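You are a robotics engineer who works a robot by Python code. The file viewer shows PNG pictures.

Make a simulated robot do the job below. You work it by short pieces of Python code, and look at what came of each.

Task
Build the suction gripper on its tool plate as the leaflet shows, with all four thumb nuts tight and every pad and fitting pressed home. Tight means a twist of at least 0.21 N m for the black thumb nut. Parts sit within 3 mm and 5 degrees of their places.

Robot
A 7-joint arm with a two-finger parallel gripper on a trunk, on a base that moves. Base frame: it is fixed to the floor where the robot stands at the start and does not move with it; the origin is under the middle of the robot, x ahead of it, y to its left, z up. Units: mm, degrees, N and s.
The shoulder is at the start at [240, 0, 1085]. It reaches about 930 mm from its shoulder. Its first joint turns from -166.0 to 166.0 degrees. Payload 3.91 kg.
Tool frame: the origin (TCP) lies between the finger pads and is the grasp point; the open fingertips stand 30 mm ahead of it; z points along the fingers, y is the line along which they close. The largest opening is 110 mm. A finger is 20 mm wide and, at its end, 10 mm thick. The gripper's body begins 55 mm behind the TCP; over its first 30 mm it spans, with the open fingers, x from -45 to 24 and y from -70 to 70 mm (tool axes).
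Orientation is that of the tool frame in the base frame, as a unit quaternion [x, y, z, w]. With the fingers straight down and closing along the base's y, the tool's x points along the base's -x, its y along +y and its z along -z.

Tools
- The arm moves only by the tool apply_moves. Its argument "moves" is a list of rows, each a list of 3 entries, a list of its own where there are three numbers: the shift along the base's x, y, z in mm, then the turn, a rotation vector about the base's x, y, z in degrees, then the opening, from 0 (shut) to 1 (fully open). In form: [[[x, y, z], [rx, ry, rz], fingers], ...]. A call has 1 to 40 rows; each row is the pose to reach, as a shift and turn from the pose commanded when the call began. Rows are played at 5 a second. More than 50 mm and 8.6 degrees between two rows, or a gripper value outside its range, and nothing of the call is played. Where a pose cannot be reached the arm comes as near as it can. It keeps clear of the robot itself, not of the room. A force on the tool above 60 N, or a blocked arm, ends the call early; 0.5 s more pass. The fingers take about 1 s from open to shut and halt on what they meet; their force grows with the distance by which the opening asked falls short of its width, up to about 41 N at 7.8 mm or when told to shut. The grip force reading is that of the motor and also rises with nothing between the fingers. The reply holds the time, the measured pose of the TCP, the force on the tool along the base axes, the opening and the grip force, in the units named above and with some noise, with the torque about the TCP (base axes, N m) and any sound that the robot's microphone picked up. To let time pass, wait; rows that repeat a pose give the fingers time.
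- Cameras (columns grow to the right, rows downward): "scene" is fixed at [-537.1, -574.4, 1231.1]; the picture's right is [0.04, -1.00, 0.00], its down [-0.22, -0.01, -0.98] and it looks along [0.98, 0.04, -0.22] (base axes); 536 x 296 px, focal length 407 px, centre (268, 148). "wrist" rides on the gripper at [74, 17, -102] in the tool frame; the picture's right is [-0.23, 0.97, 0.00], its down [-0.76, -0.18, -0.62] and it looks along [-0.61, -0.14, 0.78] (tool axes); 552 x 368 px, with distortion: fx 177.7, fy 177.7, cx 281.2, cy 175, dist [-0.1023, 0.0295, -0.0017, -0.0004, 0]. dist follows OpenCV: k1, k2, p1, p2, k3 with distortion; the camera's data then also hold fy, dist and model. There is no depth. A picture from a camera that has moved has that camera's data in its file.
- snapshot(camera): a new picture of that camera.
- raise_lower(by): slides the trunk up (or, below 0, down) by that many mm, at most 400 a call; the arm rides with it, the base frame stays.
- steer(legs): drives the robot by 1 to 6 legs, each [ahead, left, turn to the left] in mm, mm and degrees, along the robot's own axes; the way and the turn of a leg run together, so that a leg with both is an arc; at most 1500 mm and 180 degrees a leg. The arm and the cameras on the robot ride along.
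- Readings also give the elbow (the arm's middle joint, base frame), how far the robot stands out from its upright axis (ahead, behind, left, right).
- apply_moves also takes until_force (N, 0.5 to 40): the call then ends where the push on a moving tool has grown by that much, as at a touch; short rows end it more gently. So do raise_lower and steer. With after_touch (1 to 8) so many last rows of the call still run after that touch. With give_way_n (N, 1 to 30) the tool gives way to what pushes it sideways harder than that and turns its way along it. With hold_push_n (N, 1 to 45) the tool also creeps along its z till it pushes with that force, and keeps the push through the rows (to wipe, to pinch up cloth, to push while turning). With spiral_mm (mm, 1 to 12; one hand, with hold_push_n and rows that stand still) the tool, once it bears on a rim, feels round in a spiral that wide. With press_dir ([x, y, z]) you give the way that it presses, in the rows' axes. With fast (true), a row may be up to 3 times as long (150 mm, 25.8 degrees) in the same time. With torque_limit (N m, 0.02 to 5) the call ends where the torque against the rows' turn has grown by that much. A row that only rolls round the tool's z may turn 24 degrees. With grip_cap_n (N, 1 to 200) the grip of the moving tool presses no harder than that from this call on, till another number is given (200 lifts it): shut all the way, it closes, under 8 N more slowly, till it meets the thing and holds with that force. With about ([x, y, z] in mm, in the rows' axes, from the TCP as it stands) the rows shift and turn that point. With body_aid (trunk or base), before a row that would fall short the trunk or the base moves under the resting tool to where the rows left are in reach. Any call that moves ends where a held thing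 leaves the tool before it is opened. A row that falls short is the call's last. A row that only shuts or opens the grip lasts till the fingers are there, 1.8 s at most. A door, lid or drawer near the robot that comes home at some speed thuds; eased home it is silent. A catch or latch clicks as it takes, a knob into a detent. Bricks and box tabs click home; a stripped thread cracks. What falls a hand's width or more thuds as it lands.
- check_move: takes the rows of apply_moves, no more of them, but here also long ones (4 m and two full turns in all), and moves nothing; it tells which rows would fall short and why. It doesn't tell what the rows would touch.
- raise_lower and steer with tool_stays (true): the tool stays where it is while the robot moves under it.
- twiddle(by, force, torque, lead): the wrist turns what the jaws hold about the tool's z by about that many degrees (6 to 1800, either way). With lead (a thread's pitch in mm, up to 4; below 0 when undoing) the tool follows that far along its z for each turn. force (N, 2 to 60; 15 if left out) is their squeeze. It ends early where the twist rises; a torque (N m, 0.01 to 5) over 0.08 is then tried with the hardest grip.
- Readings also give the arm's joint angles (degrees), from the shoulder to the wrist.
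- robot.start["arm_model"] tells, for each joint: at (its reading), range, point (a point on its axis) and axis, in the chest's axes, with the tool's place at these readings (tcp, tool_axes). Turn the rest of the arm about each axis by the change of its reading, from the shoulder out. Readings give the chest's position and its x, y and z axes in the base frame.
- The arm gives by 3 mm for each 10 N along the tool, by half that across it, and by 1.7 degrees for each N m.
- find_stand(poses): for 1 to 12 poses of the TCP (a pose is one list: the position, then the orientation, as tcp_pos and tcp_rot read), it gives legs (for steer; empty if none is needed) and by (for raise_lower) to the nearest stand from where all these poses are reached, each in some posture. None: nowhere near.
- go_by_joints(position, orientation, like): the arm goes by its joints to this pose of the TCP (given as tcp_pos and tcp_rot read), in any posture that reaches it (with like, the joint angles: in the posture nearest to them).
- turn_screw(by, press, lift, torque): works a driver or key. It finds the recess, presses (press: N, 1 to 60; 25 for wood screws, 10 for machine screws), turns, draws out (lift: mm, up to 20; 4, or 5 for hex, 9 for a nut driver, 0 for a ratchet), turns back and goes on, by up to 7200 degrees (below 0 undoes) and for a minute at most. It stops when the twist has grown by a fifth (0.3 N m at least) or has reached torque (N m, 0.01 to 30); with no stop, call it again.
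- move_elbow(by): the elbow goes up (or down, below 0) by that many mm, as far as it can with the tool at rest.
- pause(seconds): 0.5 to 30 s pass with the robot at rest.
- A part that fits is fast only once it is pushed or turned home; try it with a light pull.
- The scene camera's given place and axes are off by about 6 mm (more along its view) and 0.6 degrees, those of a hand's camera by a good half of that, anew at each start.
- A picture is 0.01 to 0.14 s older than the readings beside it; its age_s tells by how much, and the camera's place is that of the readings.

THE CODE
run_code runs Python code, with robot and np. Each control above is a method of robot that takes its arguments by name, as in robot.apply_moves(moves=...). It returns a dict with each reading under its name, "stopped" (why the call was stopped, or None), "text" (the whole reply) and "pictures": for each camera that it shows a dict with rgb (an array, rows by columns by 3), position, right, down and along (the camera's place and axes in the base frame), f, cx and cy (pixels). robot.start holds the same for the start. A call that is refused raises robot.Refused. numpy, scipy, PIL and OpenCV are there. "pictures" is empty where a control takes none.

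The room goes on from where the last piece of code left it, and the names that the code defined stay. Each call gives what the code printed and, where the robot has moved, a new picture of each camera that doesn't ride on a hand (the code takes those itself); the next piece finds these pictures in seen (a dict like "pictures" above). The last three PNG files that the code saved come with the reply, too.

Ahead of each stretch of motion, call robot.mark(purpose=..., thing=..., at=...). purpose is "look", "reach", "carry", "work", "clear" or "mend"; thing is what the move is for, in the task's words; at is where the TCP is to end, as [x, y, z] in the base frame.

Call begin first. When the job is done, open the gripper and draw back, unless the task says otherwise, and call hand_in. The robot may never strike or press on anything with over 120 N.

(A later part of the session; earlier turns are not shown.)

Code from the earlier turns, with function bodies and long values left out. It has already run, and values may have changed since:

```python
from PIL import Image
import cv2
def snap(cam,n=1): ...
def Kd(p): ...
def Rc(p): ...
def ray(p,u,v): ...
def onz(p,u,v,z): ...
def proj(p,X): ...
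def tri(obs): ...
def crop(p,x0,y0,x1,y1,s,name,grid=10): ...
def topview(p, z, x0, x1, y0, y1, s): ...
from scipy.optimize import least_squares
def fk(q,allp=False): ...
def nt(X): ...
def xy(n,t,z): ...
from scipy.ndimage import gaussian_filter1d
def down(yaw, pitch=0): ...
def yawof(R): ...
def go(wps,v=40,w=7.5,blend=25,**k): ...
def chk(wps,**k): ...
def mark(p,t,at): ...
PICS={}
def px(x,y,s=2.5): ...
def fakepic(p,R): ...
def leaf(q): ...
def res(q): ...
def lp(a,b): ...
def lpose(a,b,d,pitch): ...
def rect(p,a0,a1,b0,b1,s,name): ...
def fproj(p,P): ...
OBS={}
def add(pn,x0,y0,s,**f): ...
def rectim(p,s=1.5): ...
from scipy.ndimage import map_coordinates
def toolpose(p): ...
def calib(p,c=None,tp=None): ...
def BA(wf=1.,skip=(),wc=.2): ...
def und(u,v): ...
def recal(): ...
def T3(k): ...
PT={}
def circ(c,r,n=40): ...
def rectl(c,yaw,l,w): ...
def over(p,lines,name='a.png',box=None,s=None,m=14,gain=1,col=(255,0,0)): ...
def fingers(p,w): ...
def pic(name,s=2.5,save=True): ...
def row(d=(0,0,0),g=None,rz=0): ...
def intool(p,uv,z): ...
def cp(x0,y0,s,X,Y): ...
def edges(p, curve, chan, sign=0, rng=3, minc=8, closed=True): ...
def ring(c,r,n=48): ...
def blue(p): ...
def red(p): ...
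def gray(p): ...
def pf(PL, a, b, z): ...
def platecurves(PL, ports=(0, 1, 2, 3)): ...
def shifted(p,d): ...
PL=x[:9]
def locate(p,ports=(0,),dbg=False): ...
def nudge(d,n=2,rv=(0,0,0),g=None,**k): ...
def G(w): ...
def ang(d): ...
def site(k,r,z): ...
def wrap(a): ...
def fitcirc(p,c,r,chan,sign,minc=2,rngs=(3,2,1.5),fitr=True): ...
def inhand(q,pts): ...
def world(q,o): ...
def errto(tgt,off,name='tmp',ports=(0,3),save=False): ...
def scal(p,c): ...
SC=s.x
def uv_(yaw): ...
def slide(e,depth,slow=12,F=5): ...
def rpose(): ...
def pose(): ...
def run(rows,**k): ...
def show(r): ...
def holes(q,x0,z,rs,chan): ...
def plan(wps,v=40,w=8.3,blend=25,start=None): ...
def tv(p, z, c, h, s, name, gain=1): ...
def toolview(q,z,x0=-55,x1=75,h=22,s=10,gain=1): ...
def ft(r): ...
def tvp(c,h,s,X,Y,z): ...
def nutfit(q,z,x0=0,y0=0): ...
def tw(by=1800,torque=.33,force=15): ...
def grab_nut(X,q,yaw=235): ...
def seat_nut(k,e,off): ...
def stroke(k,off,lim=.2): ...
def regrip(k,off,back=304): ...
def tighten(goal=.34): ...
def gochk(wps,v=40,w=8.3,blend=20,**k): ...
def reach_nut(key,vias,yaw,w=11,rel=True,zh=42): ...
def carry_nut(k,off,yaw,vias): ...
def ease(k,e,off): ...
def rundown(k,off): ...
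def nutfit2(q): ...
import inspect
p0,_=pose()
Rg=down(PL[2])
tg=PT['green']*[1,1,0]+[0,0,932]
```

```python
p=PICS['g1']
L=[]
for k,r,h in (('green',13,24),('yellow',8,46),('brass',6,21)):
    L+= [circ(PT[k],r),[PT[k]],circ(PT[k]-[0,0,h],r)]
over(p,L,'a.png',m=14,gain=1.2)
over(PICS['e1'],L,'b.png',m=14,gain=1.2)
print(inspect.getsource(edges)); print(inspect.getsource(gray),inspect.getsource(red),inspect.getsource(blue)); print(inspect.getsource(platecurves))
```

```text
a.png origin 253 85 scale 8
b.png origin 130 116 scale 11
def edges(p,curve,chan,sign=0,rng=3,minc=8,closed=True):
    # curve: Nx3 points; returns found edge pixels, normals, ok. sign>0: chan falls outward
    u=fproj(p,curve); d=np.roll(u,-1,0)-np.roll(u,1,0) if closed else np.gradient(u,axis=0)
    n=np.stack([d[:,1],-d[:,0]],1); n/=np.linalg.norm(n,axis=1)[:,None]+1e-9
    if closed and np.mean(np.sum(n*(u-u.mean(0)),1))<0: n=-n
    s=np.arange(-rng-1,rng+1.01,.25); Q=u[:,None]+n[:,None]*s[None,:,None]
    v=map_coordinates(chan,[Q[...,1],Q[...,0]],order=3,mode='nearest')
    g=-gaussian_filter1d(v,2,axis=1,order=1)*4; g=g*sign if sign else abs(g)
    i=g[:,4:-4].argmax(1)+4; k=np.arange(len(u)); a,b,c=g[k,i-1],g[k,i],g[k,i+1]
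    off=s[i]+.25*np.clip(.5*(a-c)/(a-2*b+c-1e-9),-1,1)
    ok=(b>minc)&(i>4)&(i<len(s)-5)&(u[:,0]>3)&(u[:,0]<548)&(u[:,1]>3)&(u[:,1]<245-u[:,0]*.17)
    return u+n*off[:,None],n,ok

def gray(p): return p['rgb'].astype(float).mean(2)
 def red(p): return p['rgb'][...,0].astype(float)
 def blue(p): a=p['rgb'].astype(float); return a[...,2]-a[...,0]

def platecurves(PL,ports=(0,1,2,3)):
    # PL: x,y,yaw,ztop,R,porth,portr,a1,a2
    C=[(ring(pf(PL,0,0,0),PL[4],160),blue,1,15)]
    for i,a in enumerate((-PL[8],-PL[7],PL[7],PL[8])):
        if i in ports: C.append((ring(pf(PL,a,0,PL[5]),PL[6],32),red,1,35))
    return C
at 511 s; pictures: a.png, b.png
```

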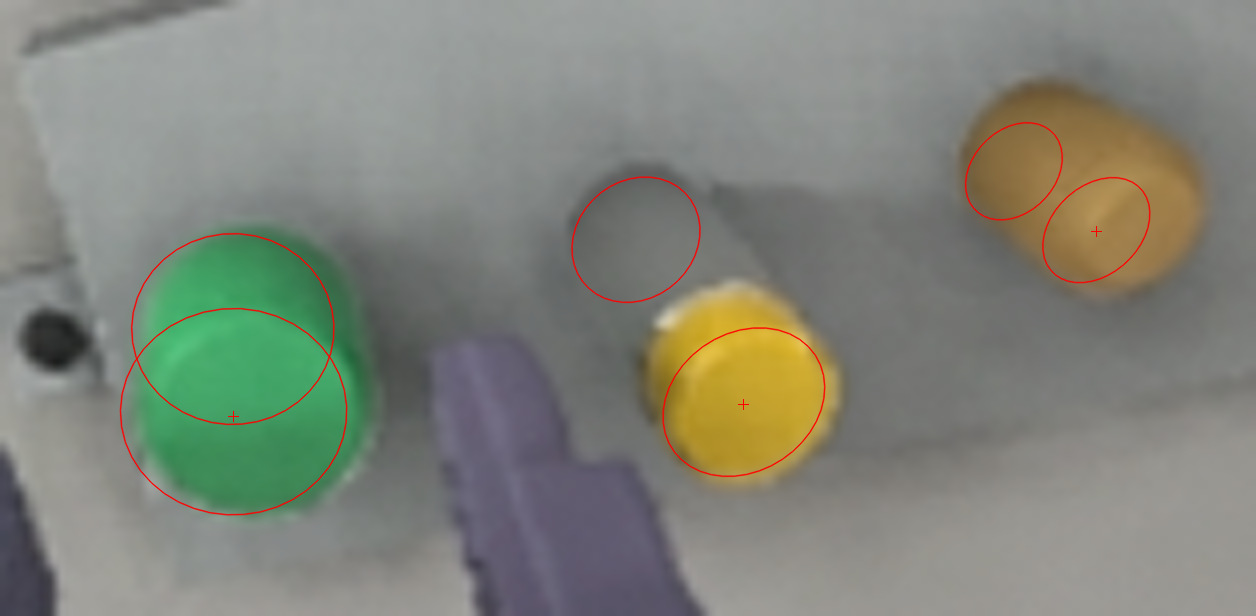

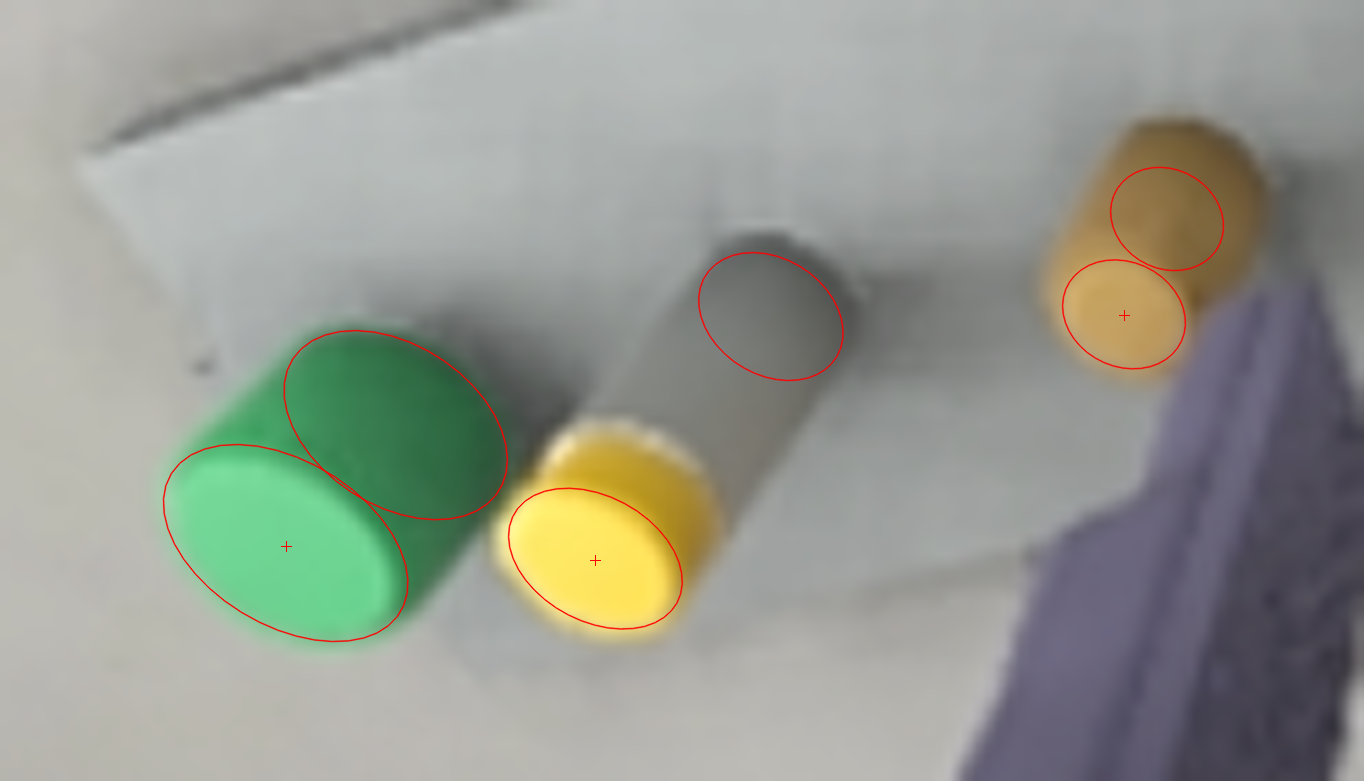

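```python
from scipy.spatial import ConvexHull
def chg(p): a=p['rgb'].astype(float); return a[...,1]-a[...,0]
def chy(p): a=p['rgb'].astype(float); return a[...,0]-a[...,2]
def hullpts(p,c,prof,n=48,R=None):
    a=np.linspace(0,2*np.pi,n,endpoint=False)
    P=np.concatenate([np.stack([r*np.cos(a),r*np.sin(a),0*a+z],1) for z,r in prof])
    if R is not None: P=R.apply(P)
    U=fproj(p,P+c); return U[ConvexHull(U).vertices]
def resamp(H,m=60):
    H=np.vstack([H,H[:1]]); s=np.r_[0,np.cumsum(np.linalg.norm(np.diff(H,axis=0),axis=1))]; t=np.linspace(0,s[-1],m,endpoint=False)
    return np.stack([np.interp(t,s,H[:,0]),np.interp(t,s,H[:,1])],1)
def edges2(u,chan,sign=1,rng=3,minc=4):
    d=np.roll(u,-1,0)-np.roll(u,1,0); n=np.stack([d[:,1],-d[:,0]],1); n/=np.linalg.norm(n,axis=1)[:,None]+1e-9
    if np.mean(np.sum(n*(u-u.mean(0)),1))<0: n=-n
    s=np.arange(-rng-1,rng+1.01,.25); Q=u[:,None]+n[:,None]*s[None,:,None]
    v=map_coordinates(chan,[Q[...,1],Q[...,0]],order=3,mode='nearest')
    g=-gaussian_filter1d(v,2,axis=1,order=1)*4*sign
    i=g[:,4:-4].argmax(1)+4; k=np.arange(len(u)); a,b,c=g[k,i-1],g[k,i],g[k,i+1]
    off=s[i]+.25*np.clip(.5*(a-c)/(a-2*b+c-1e-9),-1,1)
    ok=(b>minc)&(i>4)&(i<len(s)-5)&(u[:,0]>3)&(u[:,0]<548)&(u[:,1]>3)&(u[:,1]<245-u[:,0]*.17)
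    return u+n*off[:,None],n,ok
def hdist(H,E):
    A=H; B=np.roll(H,-1,0); d=B-A; n=np.stack([d[:,1],-d[:,0]],1); n/=np.linalg.norm(n,axis=1)[:,None]+1e-9
    if np.mean(np.sum(n*(A-A.mean(0)),1))<0: n=-n
    return np.max(np.einsum('ijk,jk->ij',E[:,None]-A[None],n),1)
def fitsil(ps,x0,sig,model,ch,minc=8,rngs=(4,2,1.5),dsig=1.,keep=None):
    # model(x)->(centre,profile); first picture is the reference, the others may shift by dsig
    x0=np.array(x0,float); sig=np.array(sig,float); m=len(x0); y=np.r_[x0,np.zeros(3*(len(ps)-1))]
    def H(y,i):
        c,prof=model(y[:m]); return hullpts(ps[i],c+(y[m+3*i-3:m+3*i] if i else 0),prof)
    for rng in rngs:
        E=[]
        for i,p in enumerate(ps):
            u,n,ok=edges2(resamp(H(y,i)),ch(p),1,rng,minc)
            if keep is not None: ok&=keep(p,u)
            E.append(u[ok])
        s=least_squares(lambda y:np.concatenate([(y[:m]-x0)/sig*.4,y[m:]/dsig*.4]+[hdist(H(y,i),E[i])*.6 for i in range(len(ps)) if len(E[i])]),y,loss='soft_l1',f_scale=.4,diff_step=None); y=s.x
    print('   fit',y[:m].round(2),'shifts',nt(y[m:].reshape(-1,3)).round(1).tolist() if len(ps)>1 else '',[len(e) for e in E],'med %.2f'%np.median(abs(s.fun)))
    return y[:m]
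cyl=lambda x:(xy(x[0],x[1],0),[(x[2],x[4]),(x[3],x[4])])
xg=fitsil([PICS['g1'],PICS['e1'],PICS['e2'],PICS['e4'],PICS['a1']],[797.8,-508,865,890,13],[5,5,5,5,3],cyl,chg)
xb=fitsil([PICS['g1'],PICS['o1'],PICS['e4']],[796.2,-410,864,886,8.5],[5,5,5,5,3],cyl,chy)
xyl=fitsil([PICS['g1'],PICS['e1'],PICS['e2'],PICS['e4']],[796,-457.5,902,912,9],[5,5,5,5,3],cyl,chy)
L=[circ(xy(x[0],x[1],x[j]),x[4]) for x in (xg,xb,xyl) for j in (2,3)]
over(PICS['g1'],L,'a.png')
print(inhand(PICS['g1'],xy(*xg[:2],xg[3])))
```

```text
fit [ 797.46 -507.08  867.28  890.53   13.37] shifts [[-0.3, -0.4, 0.7], [-0.3, 0.2, 1.4], [0.0, 0.2, 0.5], [0.0, 0.0, 0.0]] [60, 60, 60, 60, 0] med 0.13
   fit [ 794.52 -408.09  864.91  887.91    8.6 ] shifts [[0.9, -0.4, 0.3], [0.0, 1.1, -0.4]] [60, 60, 60] med 0.11
   fit [ 795.96 -457.16  903.75  912.76    8.14] shifts [[-0.4, -0.3, 0.3], [-0.2, -0.3, 0.2], [0.1, 0.4, -0.1]] [60, 60, 60, 60] med 0.06
a.png origin 255 80 scale 8
[ 1.21  2.44 41.96]
at 511 s; pictures: a.png
```

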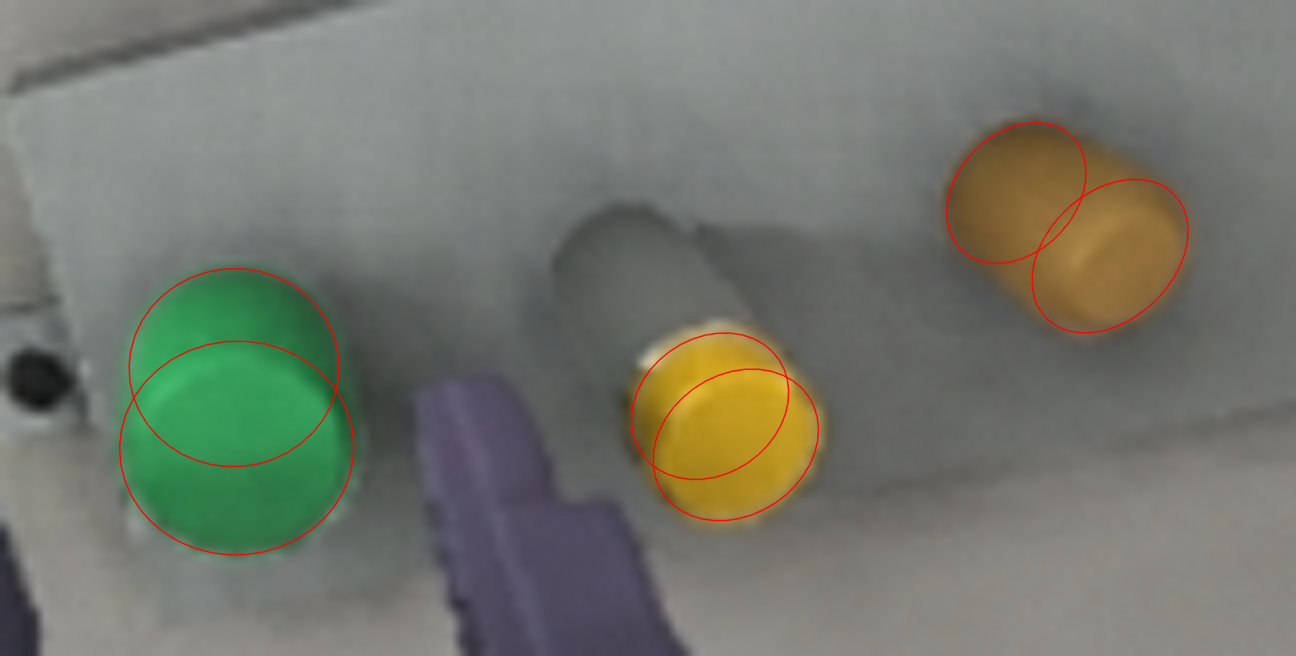

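```python
e=xy(xg[0],xg[1],901)-world(PICS['g1'],[0,-.2,0])
mark('reach','green fitting',xy(xg[0],xg[1],901))
e2=e*[1,1,0]
run([row(e2*.8+[0,0,-7]),row(e2+[0,0,-19]),row(e2+[0,0,e[2]+3]),row(e)])
r=run([row(g=0)])
p=pic('g2')
x2=fitsil([p],xg,[3,3,.7,.7,.3],cyl,chg,keep=lambda p,u:np.ones(len(u),bool))
print(inhand(p,xy(*x2[:2],x2[3])))
over(p,[circ(xy(x2[0],x2[1],x2[j]),x2[4]) for j in (2,3)],'a.png',m=20)
```

```text
t 512.0 nt [ 796.45 -506.5   901.08] yaw -37.18 z [-0.004, -0.003, -1.0] F [-0.4, -0.7, -0.1] T [-0.02, -0.01, -0.03] w 43.8 0.0 
   q [7.7, 89.0, 94.6, 64.5, 88.8, 85.3, 103.1] elb [ 674. -168. 1132.]
t 512.8 nt [ 796.41 -506.45  901.1 ] yaw -37.19 z [-0.004, -0.003, -1.0] F [0.2, 0.3, -0.5] T [0.01, -0.02, -0.01] w 26.4 41.1 
   q [7.7, 89.0, 94.6, 64.5, 88.8, 85.3, 103.1] elb [ 674. -168. 1132.]
   > mean force: [-0.16, 0.1, 0.0]
   fit [ 798.24 -507.03  866.78  891.02   13.11] shifts  [60] med 0.15
[-1.83 -0.57 10.08]
a.png origin 245 110 scale 12
at 513 s; pictures: scene, w.png, a.png
```

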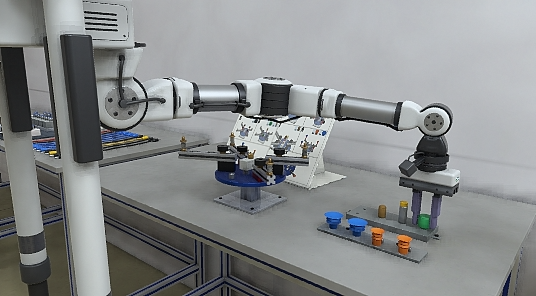

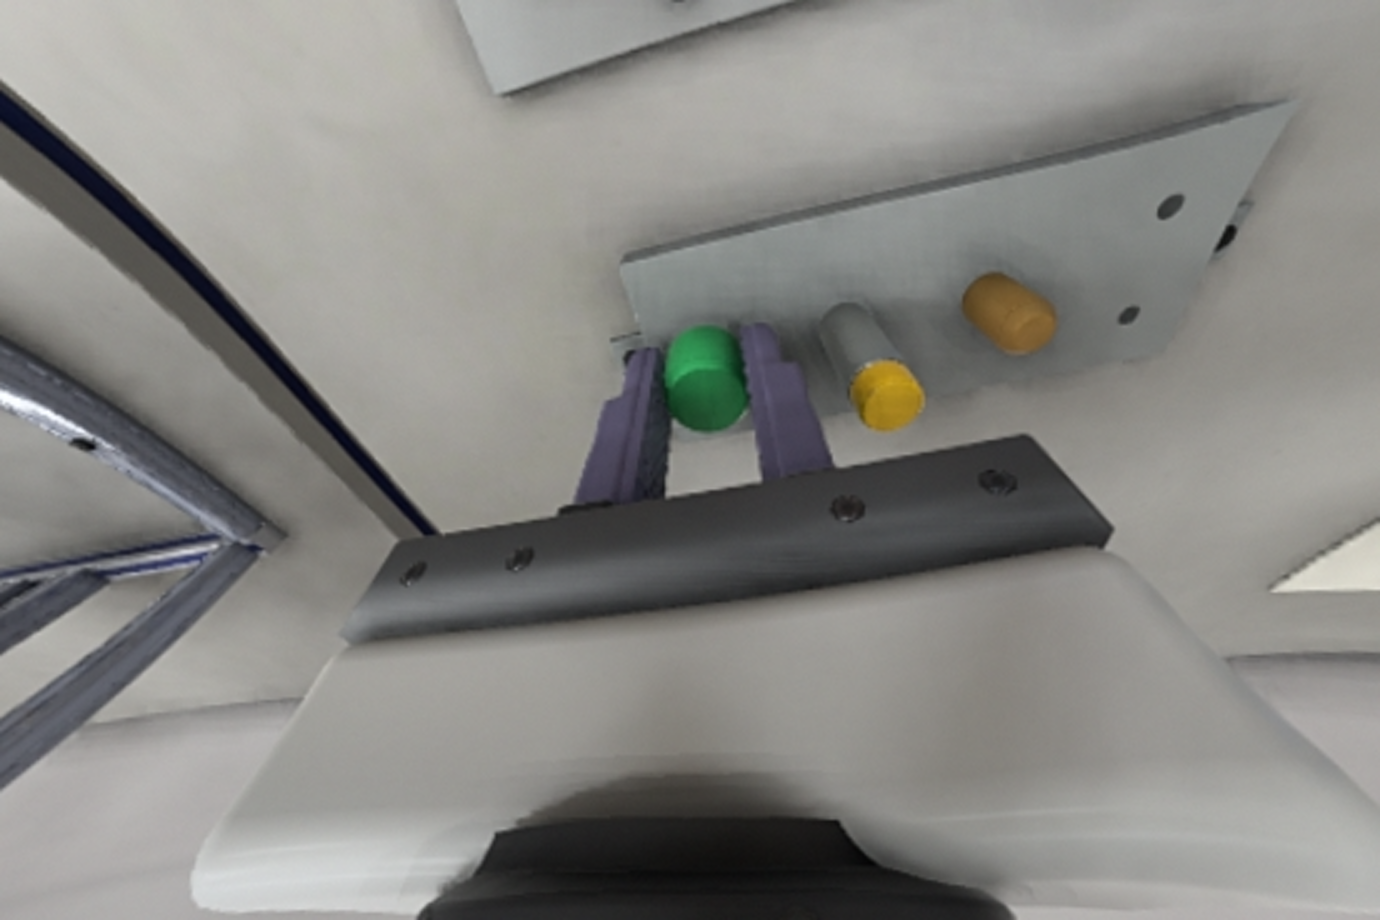

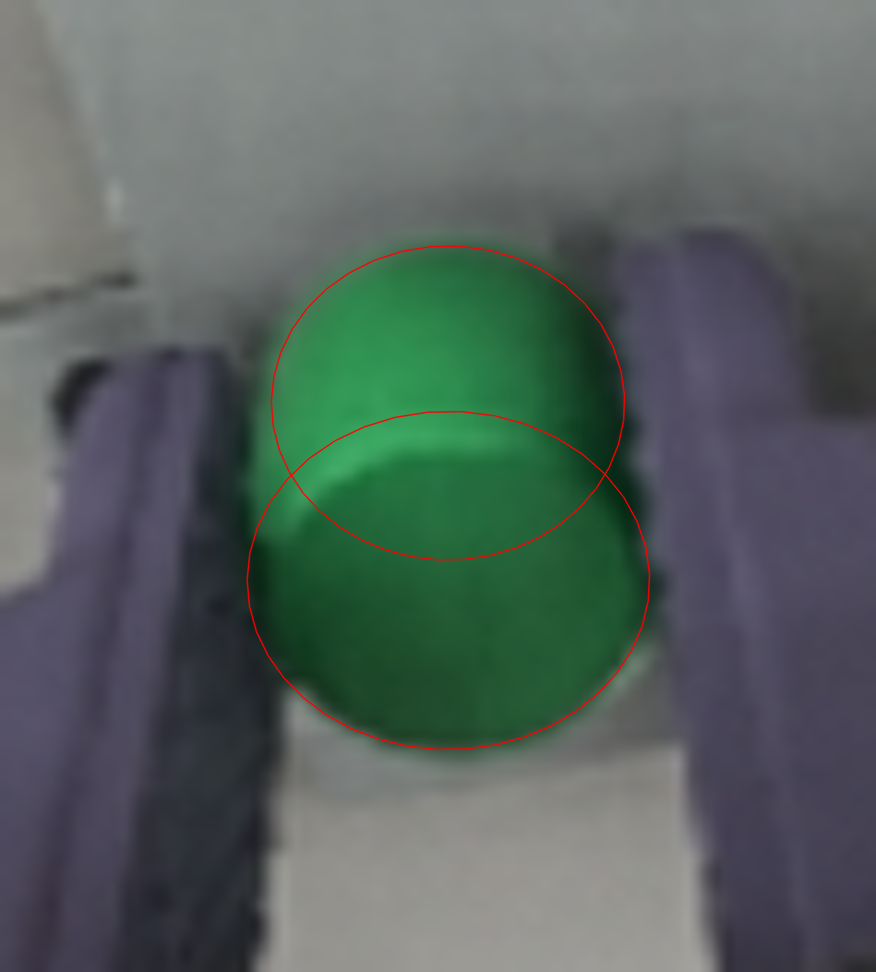

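```python
PN=pf(PL,-PL[8],0,PL[5]); PF=pf(PL,PL[8],0,PL[5]); print(nt(PN),nt(PF),PL)
mark('carry','green fitting',PN+[0,0,35])
r=run([row([0,0,3]),row([0,0,10]),row([0,0,22]),row([0,0,36])])
p=pic('g3')
over(p,[circ(xy(x2[0],x2[1],865.5),3.2)],'a.png',m=45)
```

```text
[616.43 -86.8  941.04] [756.7  -83.01 941.04] [ 483.59 -494.69  -37.05  928.54   94.12   12.5     8.04   17.96   70.16]
t 514.0 nt [ 795.92 -506.62  936.46] yaw -37.20 z [-0.002, -0.002, -1.0] F [-0.1, 0.0, 1.0] T [0.0, 0.0, 0.01] w 26.4 40.9 
   q [7.4, 91.8, 92.9, 65.2, 87.1, 87.9, 102.9] elb [ 673. -164. 1150.]
a.png origin 233 79 scale 10
at 514 s; pictures: scene, w.png, a.png
```

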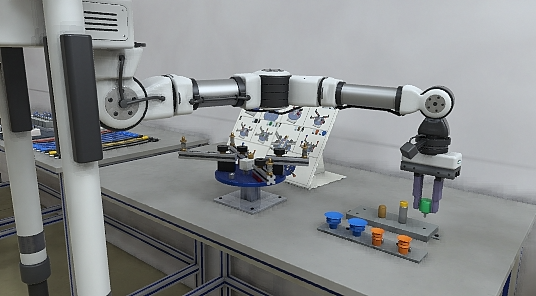

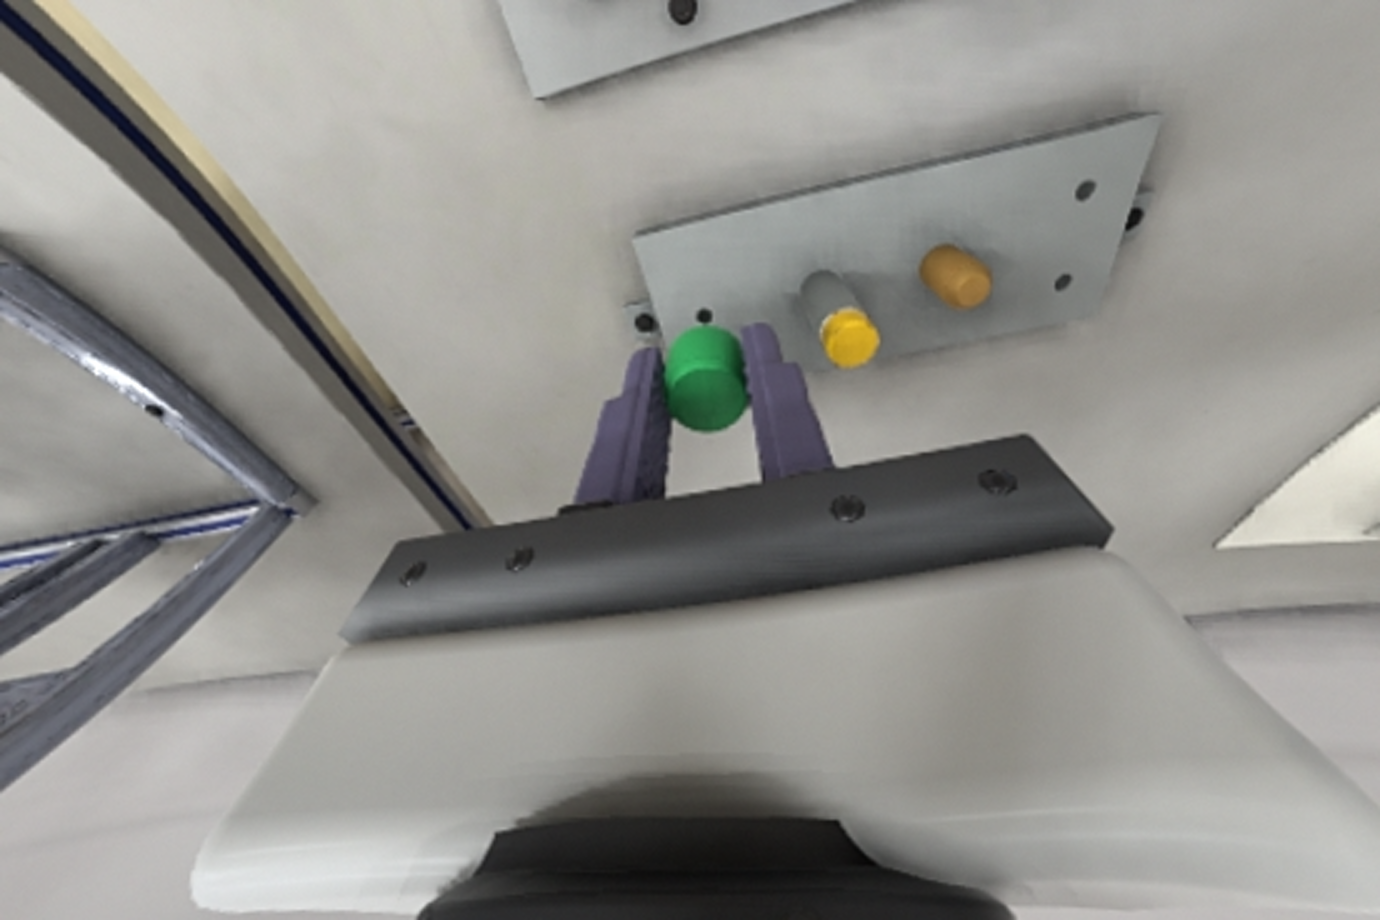

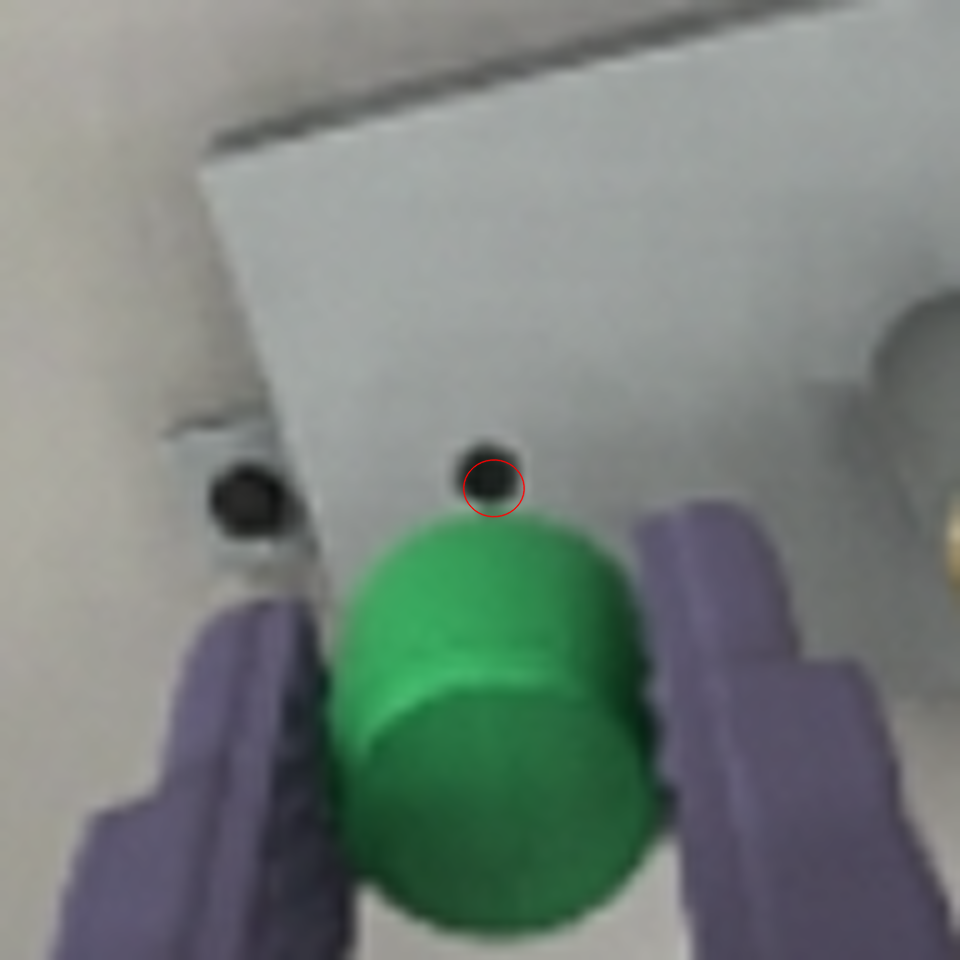

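```python
def blob(p,u,v,r=6,sg=-1):
    g=gray(p)*sg
    for _ in range(3):
        y,x=np.mgrid[int(v)-r:int(v)+r+2,int(u)-r:int(u)+r+2]; d=np.hypot(x-u,y-v); w=g[y,x]
        bg=np.median(w[(d>r-1.5)&(d<r+.5)]); w=np.clip(w-bg-.25*(w[d<r].max()-bg),0,None)*(d<r); w=np.minimum(w,.6*w.max())
        u,v=(w*x).sum()/w.sum(),(w*y).sum()/w.sum()
    return np.array([u,v])
F={'h1':{'g1':(1105,180),'g2':(1171,207),'g3':(1085,190)},'h2':{'g1':(1079,276),'g2':(1129,315),'g3':(1063,282)},'hg':{'g3':(704,316)},'sc':{'g1':(649,319),'g3':(645,323)}}
FB={k:{n:blob(PICS[n],*px(*uv),r=7 if k[1] in '12' else 5) for n,uv in o.items()} for k,o in F.items()}
for z in (864,865,866,867):
    print(z,{k:[nt(onz(PICS[n],*uv,z))[:2].round(1).tolist() for n,uv in o.items()] for k,o in FB.items() if k!='sc'})
S=scal(seen['scene'],SC); p=PICS['g3']
c=world(p,[-1,-.3,34.5])
u=proj(S,c)[0]; print(u)
im=S['rgb'][int(u[1])-25:int(u[1])+25,int(u[0])-35:int(u[0])+25]; Image.fromarray(cv2.resize(im,None,fx=16,fy=16,interpolation=cv2.INTER_CUBIC)).save('a.png')
print([ (proj(S,c-[0,0,d])[0]-[int(u[0])-35,int(u[1])-25]+.5)*16 for d in (-24,0,10,14)])
```

```text
864 {'h1': [[775.1, -354.8], [775.2, -354.5], [775.3, -355.7]], 'h2': [[811.0, -353.7], [811.3, -353.4], [811.1, -354.7]], 'hg': [[797.6, -507.4]]}
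865 {'h1': [[774.8, -355.6], [774.9, -355.4], [775.0, -356.5]], 'h2': [[810.5, -354.5], [810.7, -354.4], [810.7, -355.4]], 'hg': [[797.2, -507.4]]}
866 {'h1': [[774.6, -356.4], [774.5, -356.4], [774.7, -357.3]], 'h2': [[810.1, -355.3], [810.1, -355.3], [810.2, -356.2]], 'hg': [[796.8, -507.3]]}
867 {'h1': [[774.3, -357.1], [774.1, -357.3], [774.4, -358.0]], 'h2': [[809.6, -356.1], [809.5, -356.3], [809.7, -357.0]], 'hg': [[796.4, -507.2]]}
[424.84 210.58]
[array([598.79, 252.51]), array([581.38, 417.26]), array([574.19, 485.31]), array([571.33, 512.44])]
at 514 s; pictures: a.png
```

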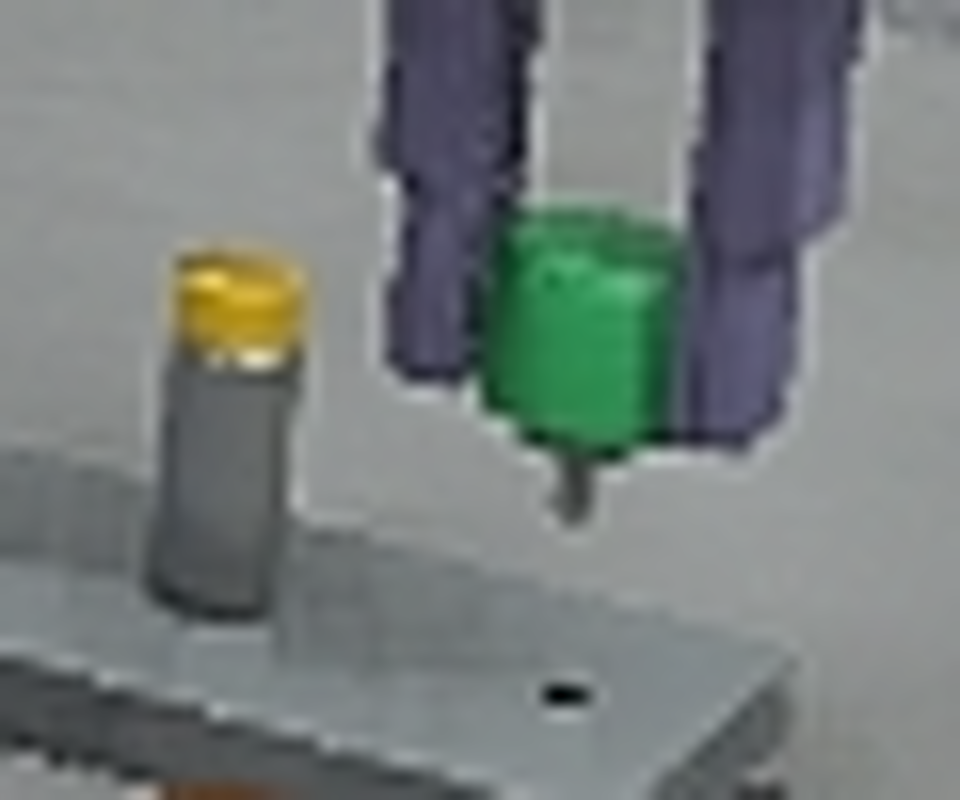

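```python
offg=np.array([-1.2,-.2,49])
tg=PN+[0,0,6]-Rg.apply(offg)
p0,_=pose()
gochk([(p0+[0,0,45],Rg),(xy(715,-310,1078),Rg),(tg*[1,1,0]+[0,0,1078],Rg),(tg+[0,0,25],Rg),(tg,Rg)],v=42,blend=22)
e,q=errto(PN,offg,'g4',ports=(3,),save=True)
over(q,[circ(PN,8),circ(PN,3.2),circ(world(q,[-1.8,-.57,34.3]),13.1),circ(world(q,[-1.8,-.57,10.08]),13.1),circ(PF,8)],'a.png',m=40)
```

```text
t 517.8 nt [616.64 -87.14 994.74] yaw -37.28 z [0.006, -0.001, -1.0] F [0.2, -0.2, -0.5] T [0.01, -0.02, 0.0] w 26.4 41.0 
   q [-70.8, 95.5, 80.2, 143.0, 79.2, 91.5, 102.5] elb [ 494.  253. 1186.]
   locate [-0.92 -0.25  2.82] n 60 med 0.09
   err [-0.74  0.61 -7.52]
a.png origin 225 83 scale 5
at 518 s; pictures: scene, w.png, a.png
```

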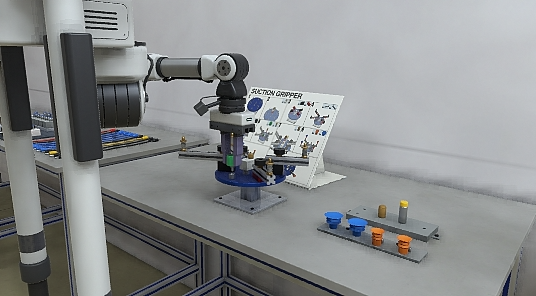

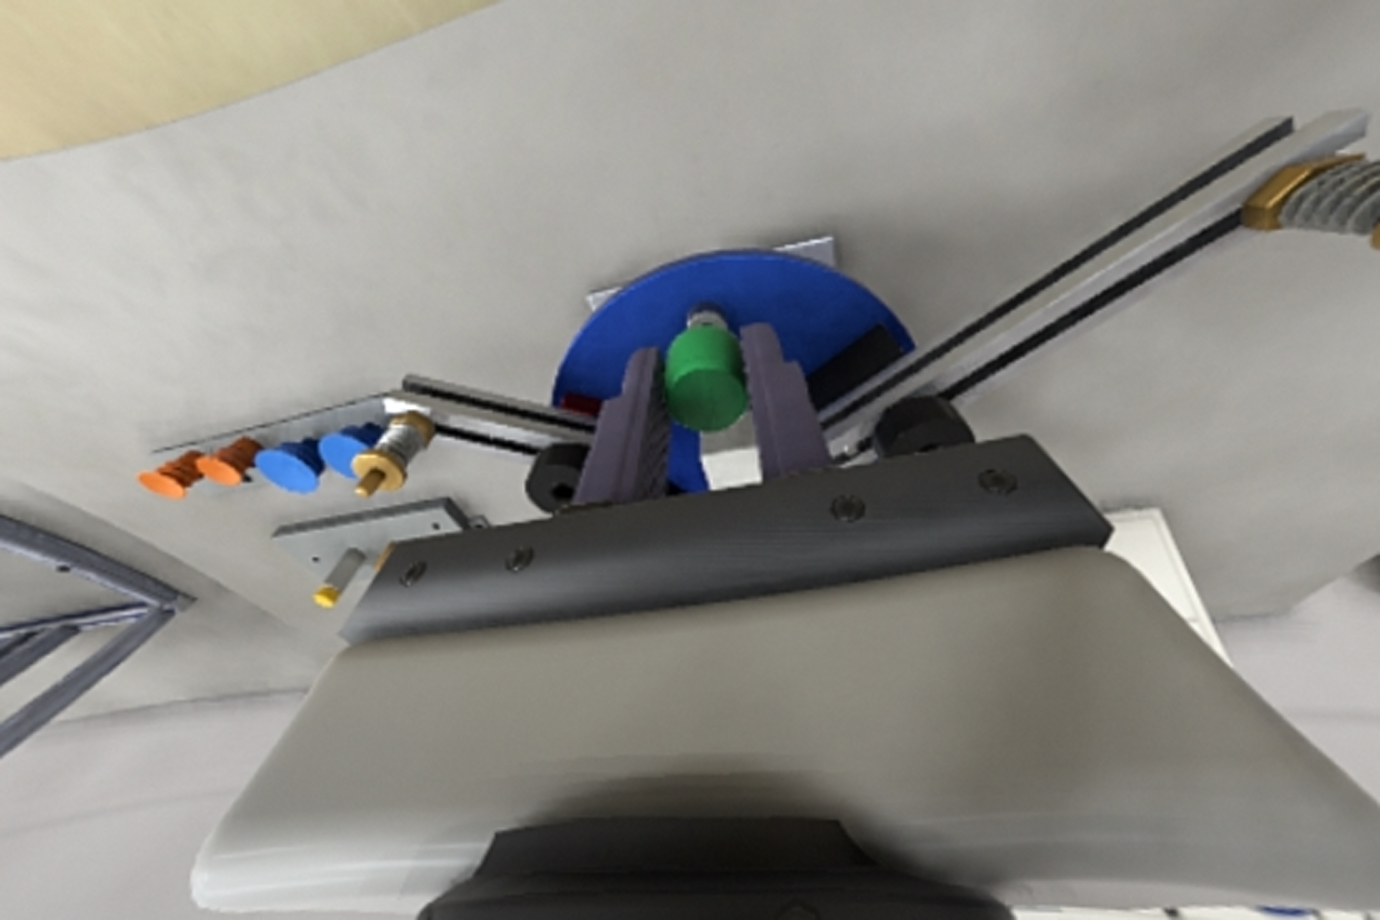

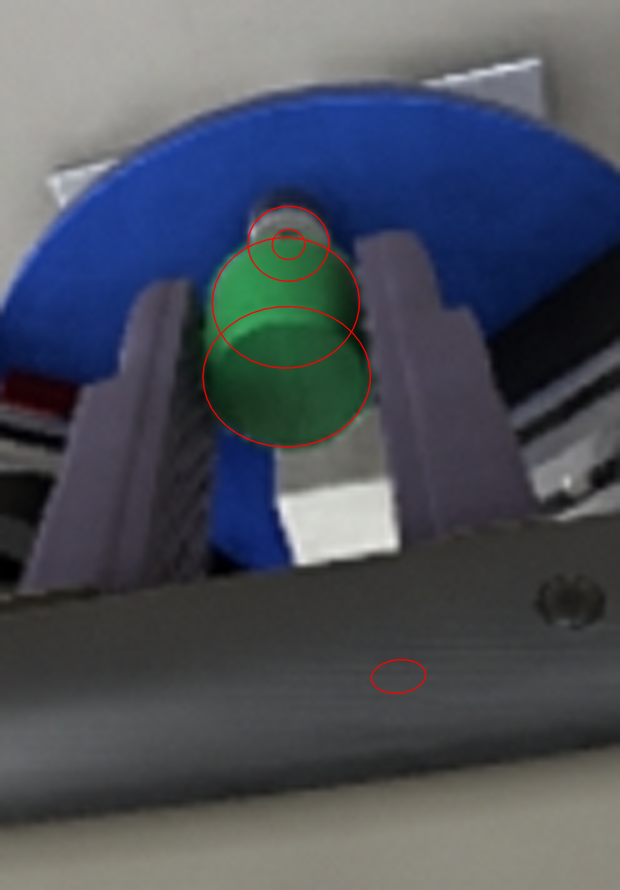

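```python
mark('work','green fitting',PN+[0,0,37])
e=xy(-1.0,.55,0)
r=run([row(e+[0,0,-z]) for z in (1,3,5,7,9,11.5,14,16.5,19,21)],until_force=4); ft(r)
e,q=errto(PN,offg,'g5',ports=(3,),save=False)
```

```text
t 520.4 nt [615.68 -86.82 978.5 ] yaw -37.15 z [0.0, -0.002, -1.0] F [0.2, -0.3, 0.9] T [-0.01, 0.22, -0.04] w 26.4 41.4 
   q [-71.1, 94.4, 83.3, 143.5, 82.1, 90.4, 102.6] elb [ 494.  256. 1177.]
   > heard: snap
   > stopped in row 10: the force on the tool changed by as much as was asked; the commanded pose now lies on the row's line, as far along as the tool got
   tool F [-0.34 -0.12 -0.9 ] T [0.141, 0.169, 0.04]
   locate [-0.69  0.21  1.21] n 62 med 0.08
   err [ 0.17  0.05 10.33]
at 520 s; pictures: scene
```

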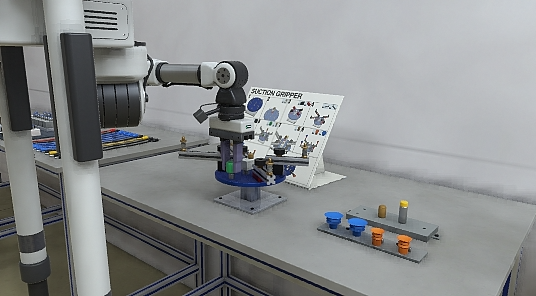

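```python
r=run([row([0,0,-z]) for z in (1.5,3,4.5,6,7.5,9,10.5)],until_force=18); ft(r)
e,q=errto(PN,offg,'g6',ports=(3,),save=True)
x3=fitsil([q],[616.4,-86.8,944,968,13.1],[.3,.3,3,3,.1],cyl,chg)
over(q,[circ(xy(x3[0],x3[1],x3[j]),x3[4]) for j in (2,3)],'a.png',m=20)
```

```text
t 522.1 nt [615.68 -86.8  978.5 ] yaw -37.14 z [0.0, -0.002, -1.0] F [0.2, -0.9, 1.1] T [-0.03, 0.06, 0.0] w 26.4 40.7 
   q [-71.0, 94.4, 83.3, 143.5, 82.1, 90.4, 102.6] elb [ 494.  256. 1177.]
   > stopped in row 6: the force on the tool changed by as much as was asked; the commanded pose now lies on the row's line, as far along as the tool got
   tool F [-0.7 -0.6 -1.1] T [0.06, 0.03, -0.0]
   locate [-0.71  0.2   1.39] n 61 med 0.09
   err [ 0.2   0.03 10.16]
   fit [616.44 -87.1  946.25 971.31  13.09] shifts  [31] med 0.13
a.png origin 244 109 scale 12
at 522 s; pictures: scene, w.png, a.png
```

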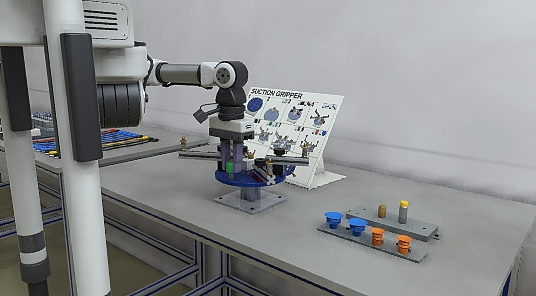

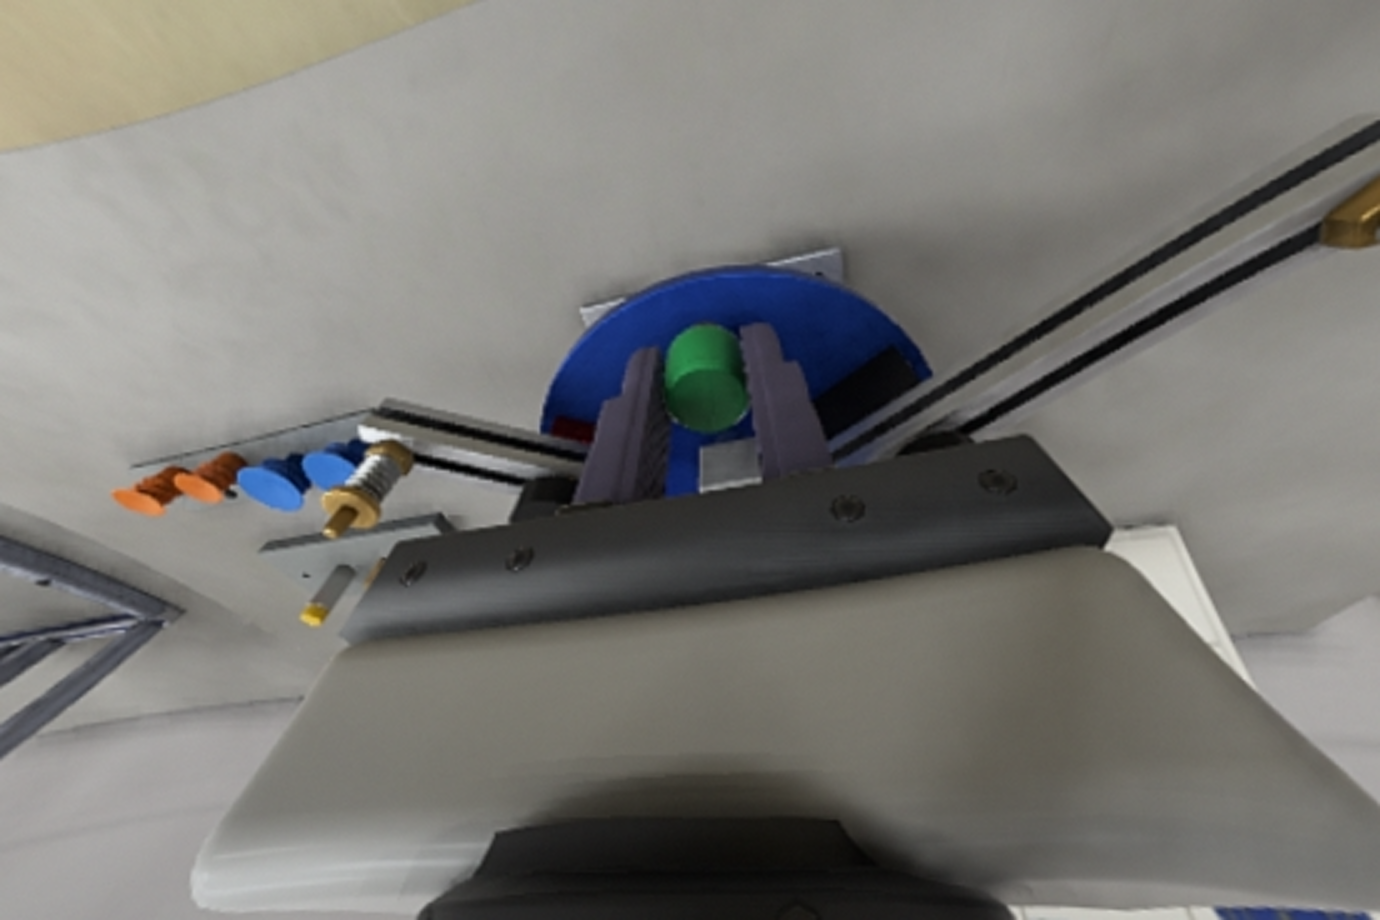

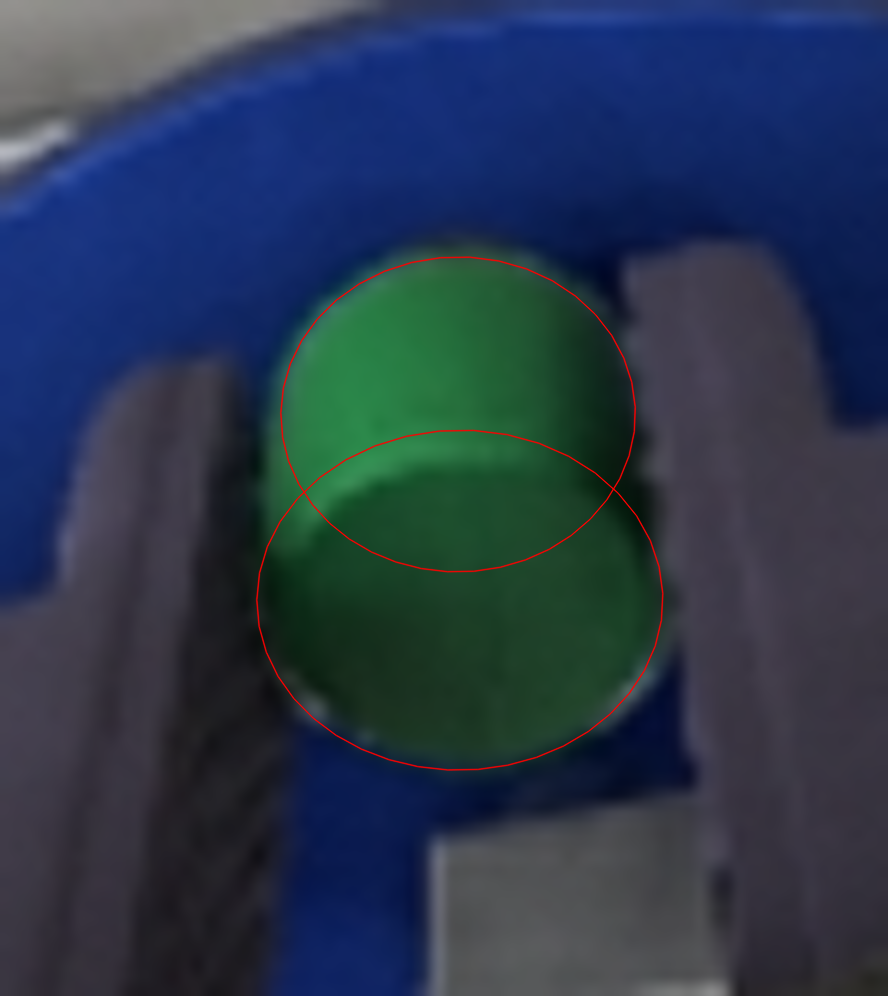

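```python
r=run([row([0,0,z]) for z in (1,2,3,4)],until_force=4); ft(r)
```

```text
t 523.2 nt [615.63 -86.78 978.56] yaw -37.13 z [0.001, -0.002, -1.0] F [1.0, -1.0, -0.8] T [0.0, 0.18, -0.04] w 26.4 41.2 
   q [-71.1, 94.4, 83.3, 143.5, 82.2, 90.3, 102.6] elb [ 493.  254. 1176.]
   > stopped in row 3: the force on the tool changed by as much as was asked; the commanded pose now lies on the row's line, as far along as the tool got
   tool F [-1.4  -0.19  0.8 ] T [0.109, 0.144, 0.04]
at 523 s; pictures: scene
```

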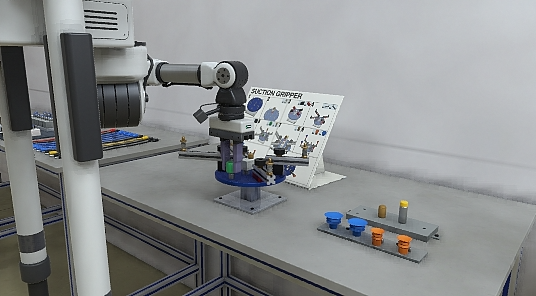

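```python
p0,_=pose()
mark('clear','green fitting',p0+[0,0,75])
run([row(g=G(38))])
tg=xy(796,-457,950)
mark('reach','grey fitting with yellow cap',tg)
gochk([(p0+[0,0,35],Rg),(p0+[0,0,85],Rg),(xy(715,-280,1066),Rg),(tg+[0,0,40],Rg),(tg,Rg)],v=42,blend=22)
p=pic('y1')
x2=fitsil([p,PICS['g1'],PICS['g2'],PICS['e2']],xyl,[3,3,.5,.5,.3],cyl,chy)
print(inhand(p,xy(*x2[:2],x2[3])))
over(p,[circ(xy(x2[0],x2[1],x2[j]),x2[4]) for j in (2,3)]+[circ(xy(x2[0],x2[1],865),9)],'a.png',m=20)
```

```text
t 524.0 nt [614.3  -86.03 979.16] yaw -37.17 z [0.0, -0.001, -1.0] F [0.2, -0.7, -0.3] T [-0.01, 0.0, 0.01] w 38.4 0.1 
   q [-71.3, 94.4, 83.3, 143.6, 82.1, 90.4, 102.7] elb [ 492.  255. 1174.]
   > mean force: [0.34, -0.85, -0.1]
t 527.5 nt [ 796.47 -454.58  947.64] yaw -37.33 z [-0.001, -0.001, -1.0] F [-0.7, 1.0, -0.2] T [0.02, -0.05, 0.02] w 38.4 0.0 
   q [-1.3, 95.7, 96.0, 75.9, 83.0, 85.6, 101.3] elb [ 682. -113. 1178.]
   fit [ 796.03 -457.15  903.75  912.86    8.08] shifts [[-0.1, -0.0, -0.1], [-0.4, -0.1, 1.2], [-0.3, -0.2, 0.3]] [60, 60, 60, 60] med 0.06
[ 0.5  -2.52 34.78]
a.png origin 249 93 scale 13
at 528 s; pictures: scene, w.png, a.png
```

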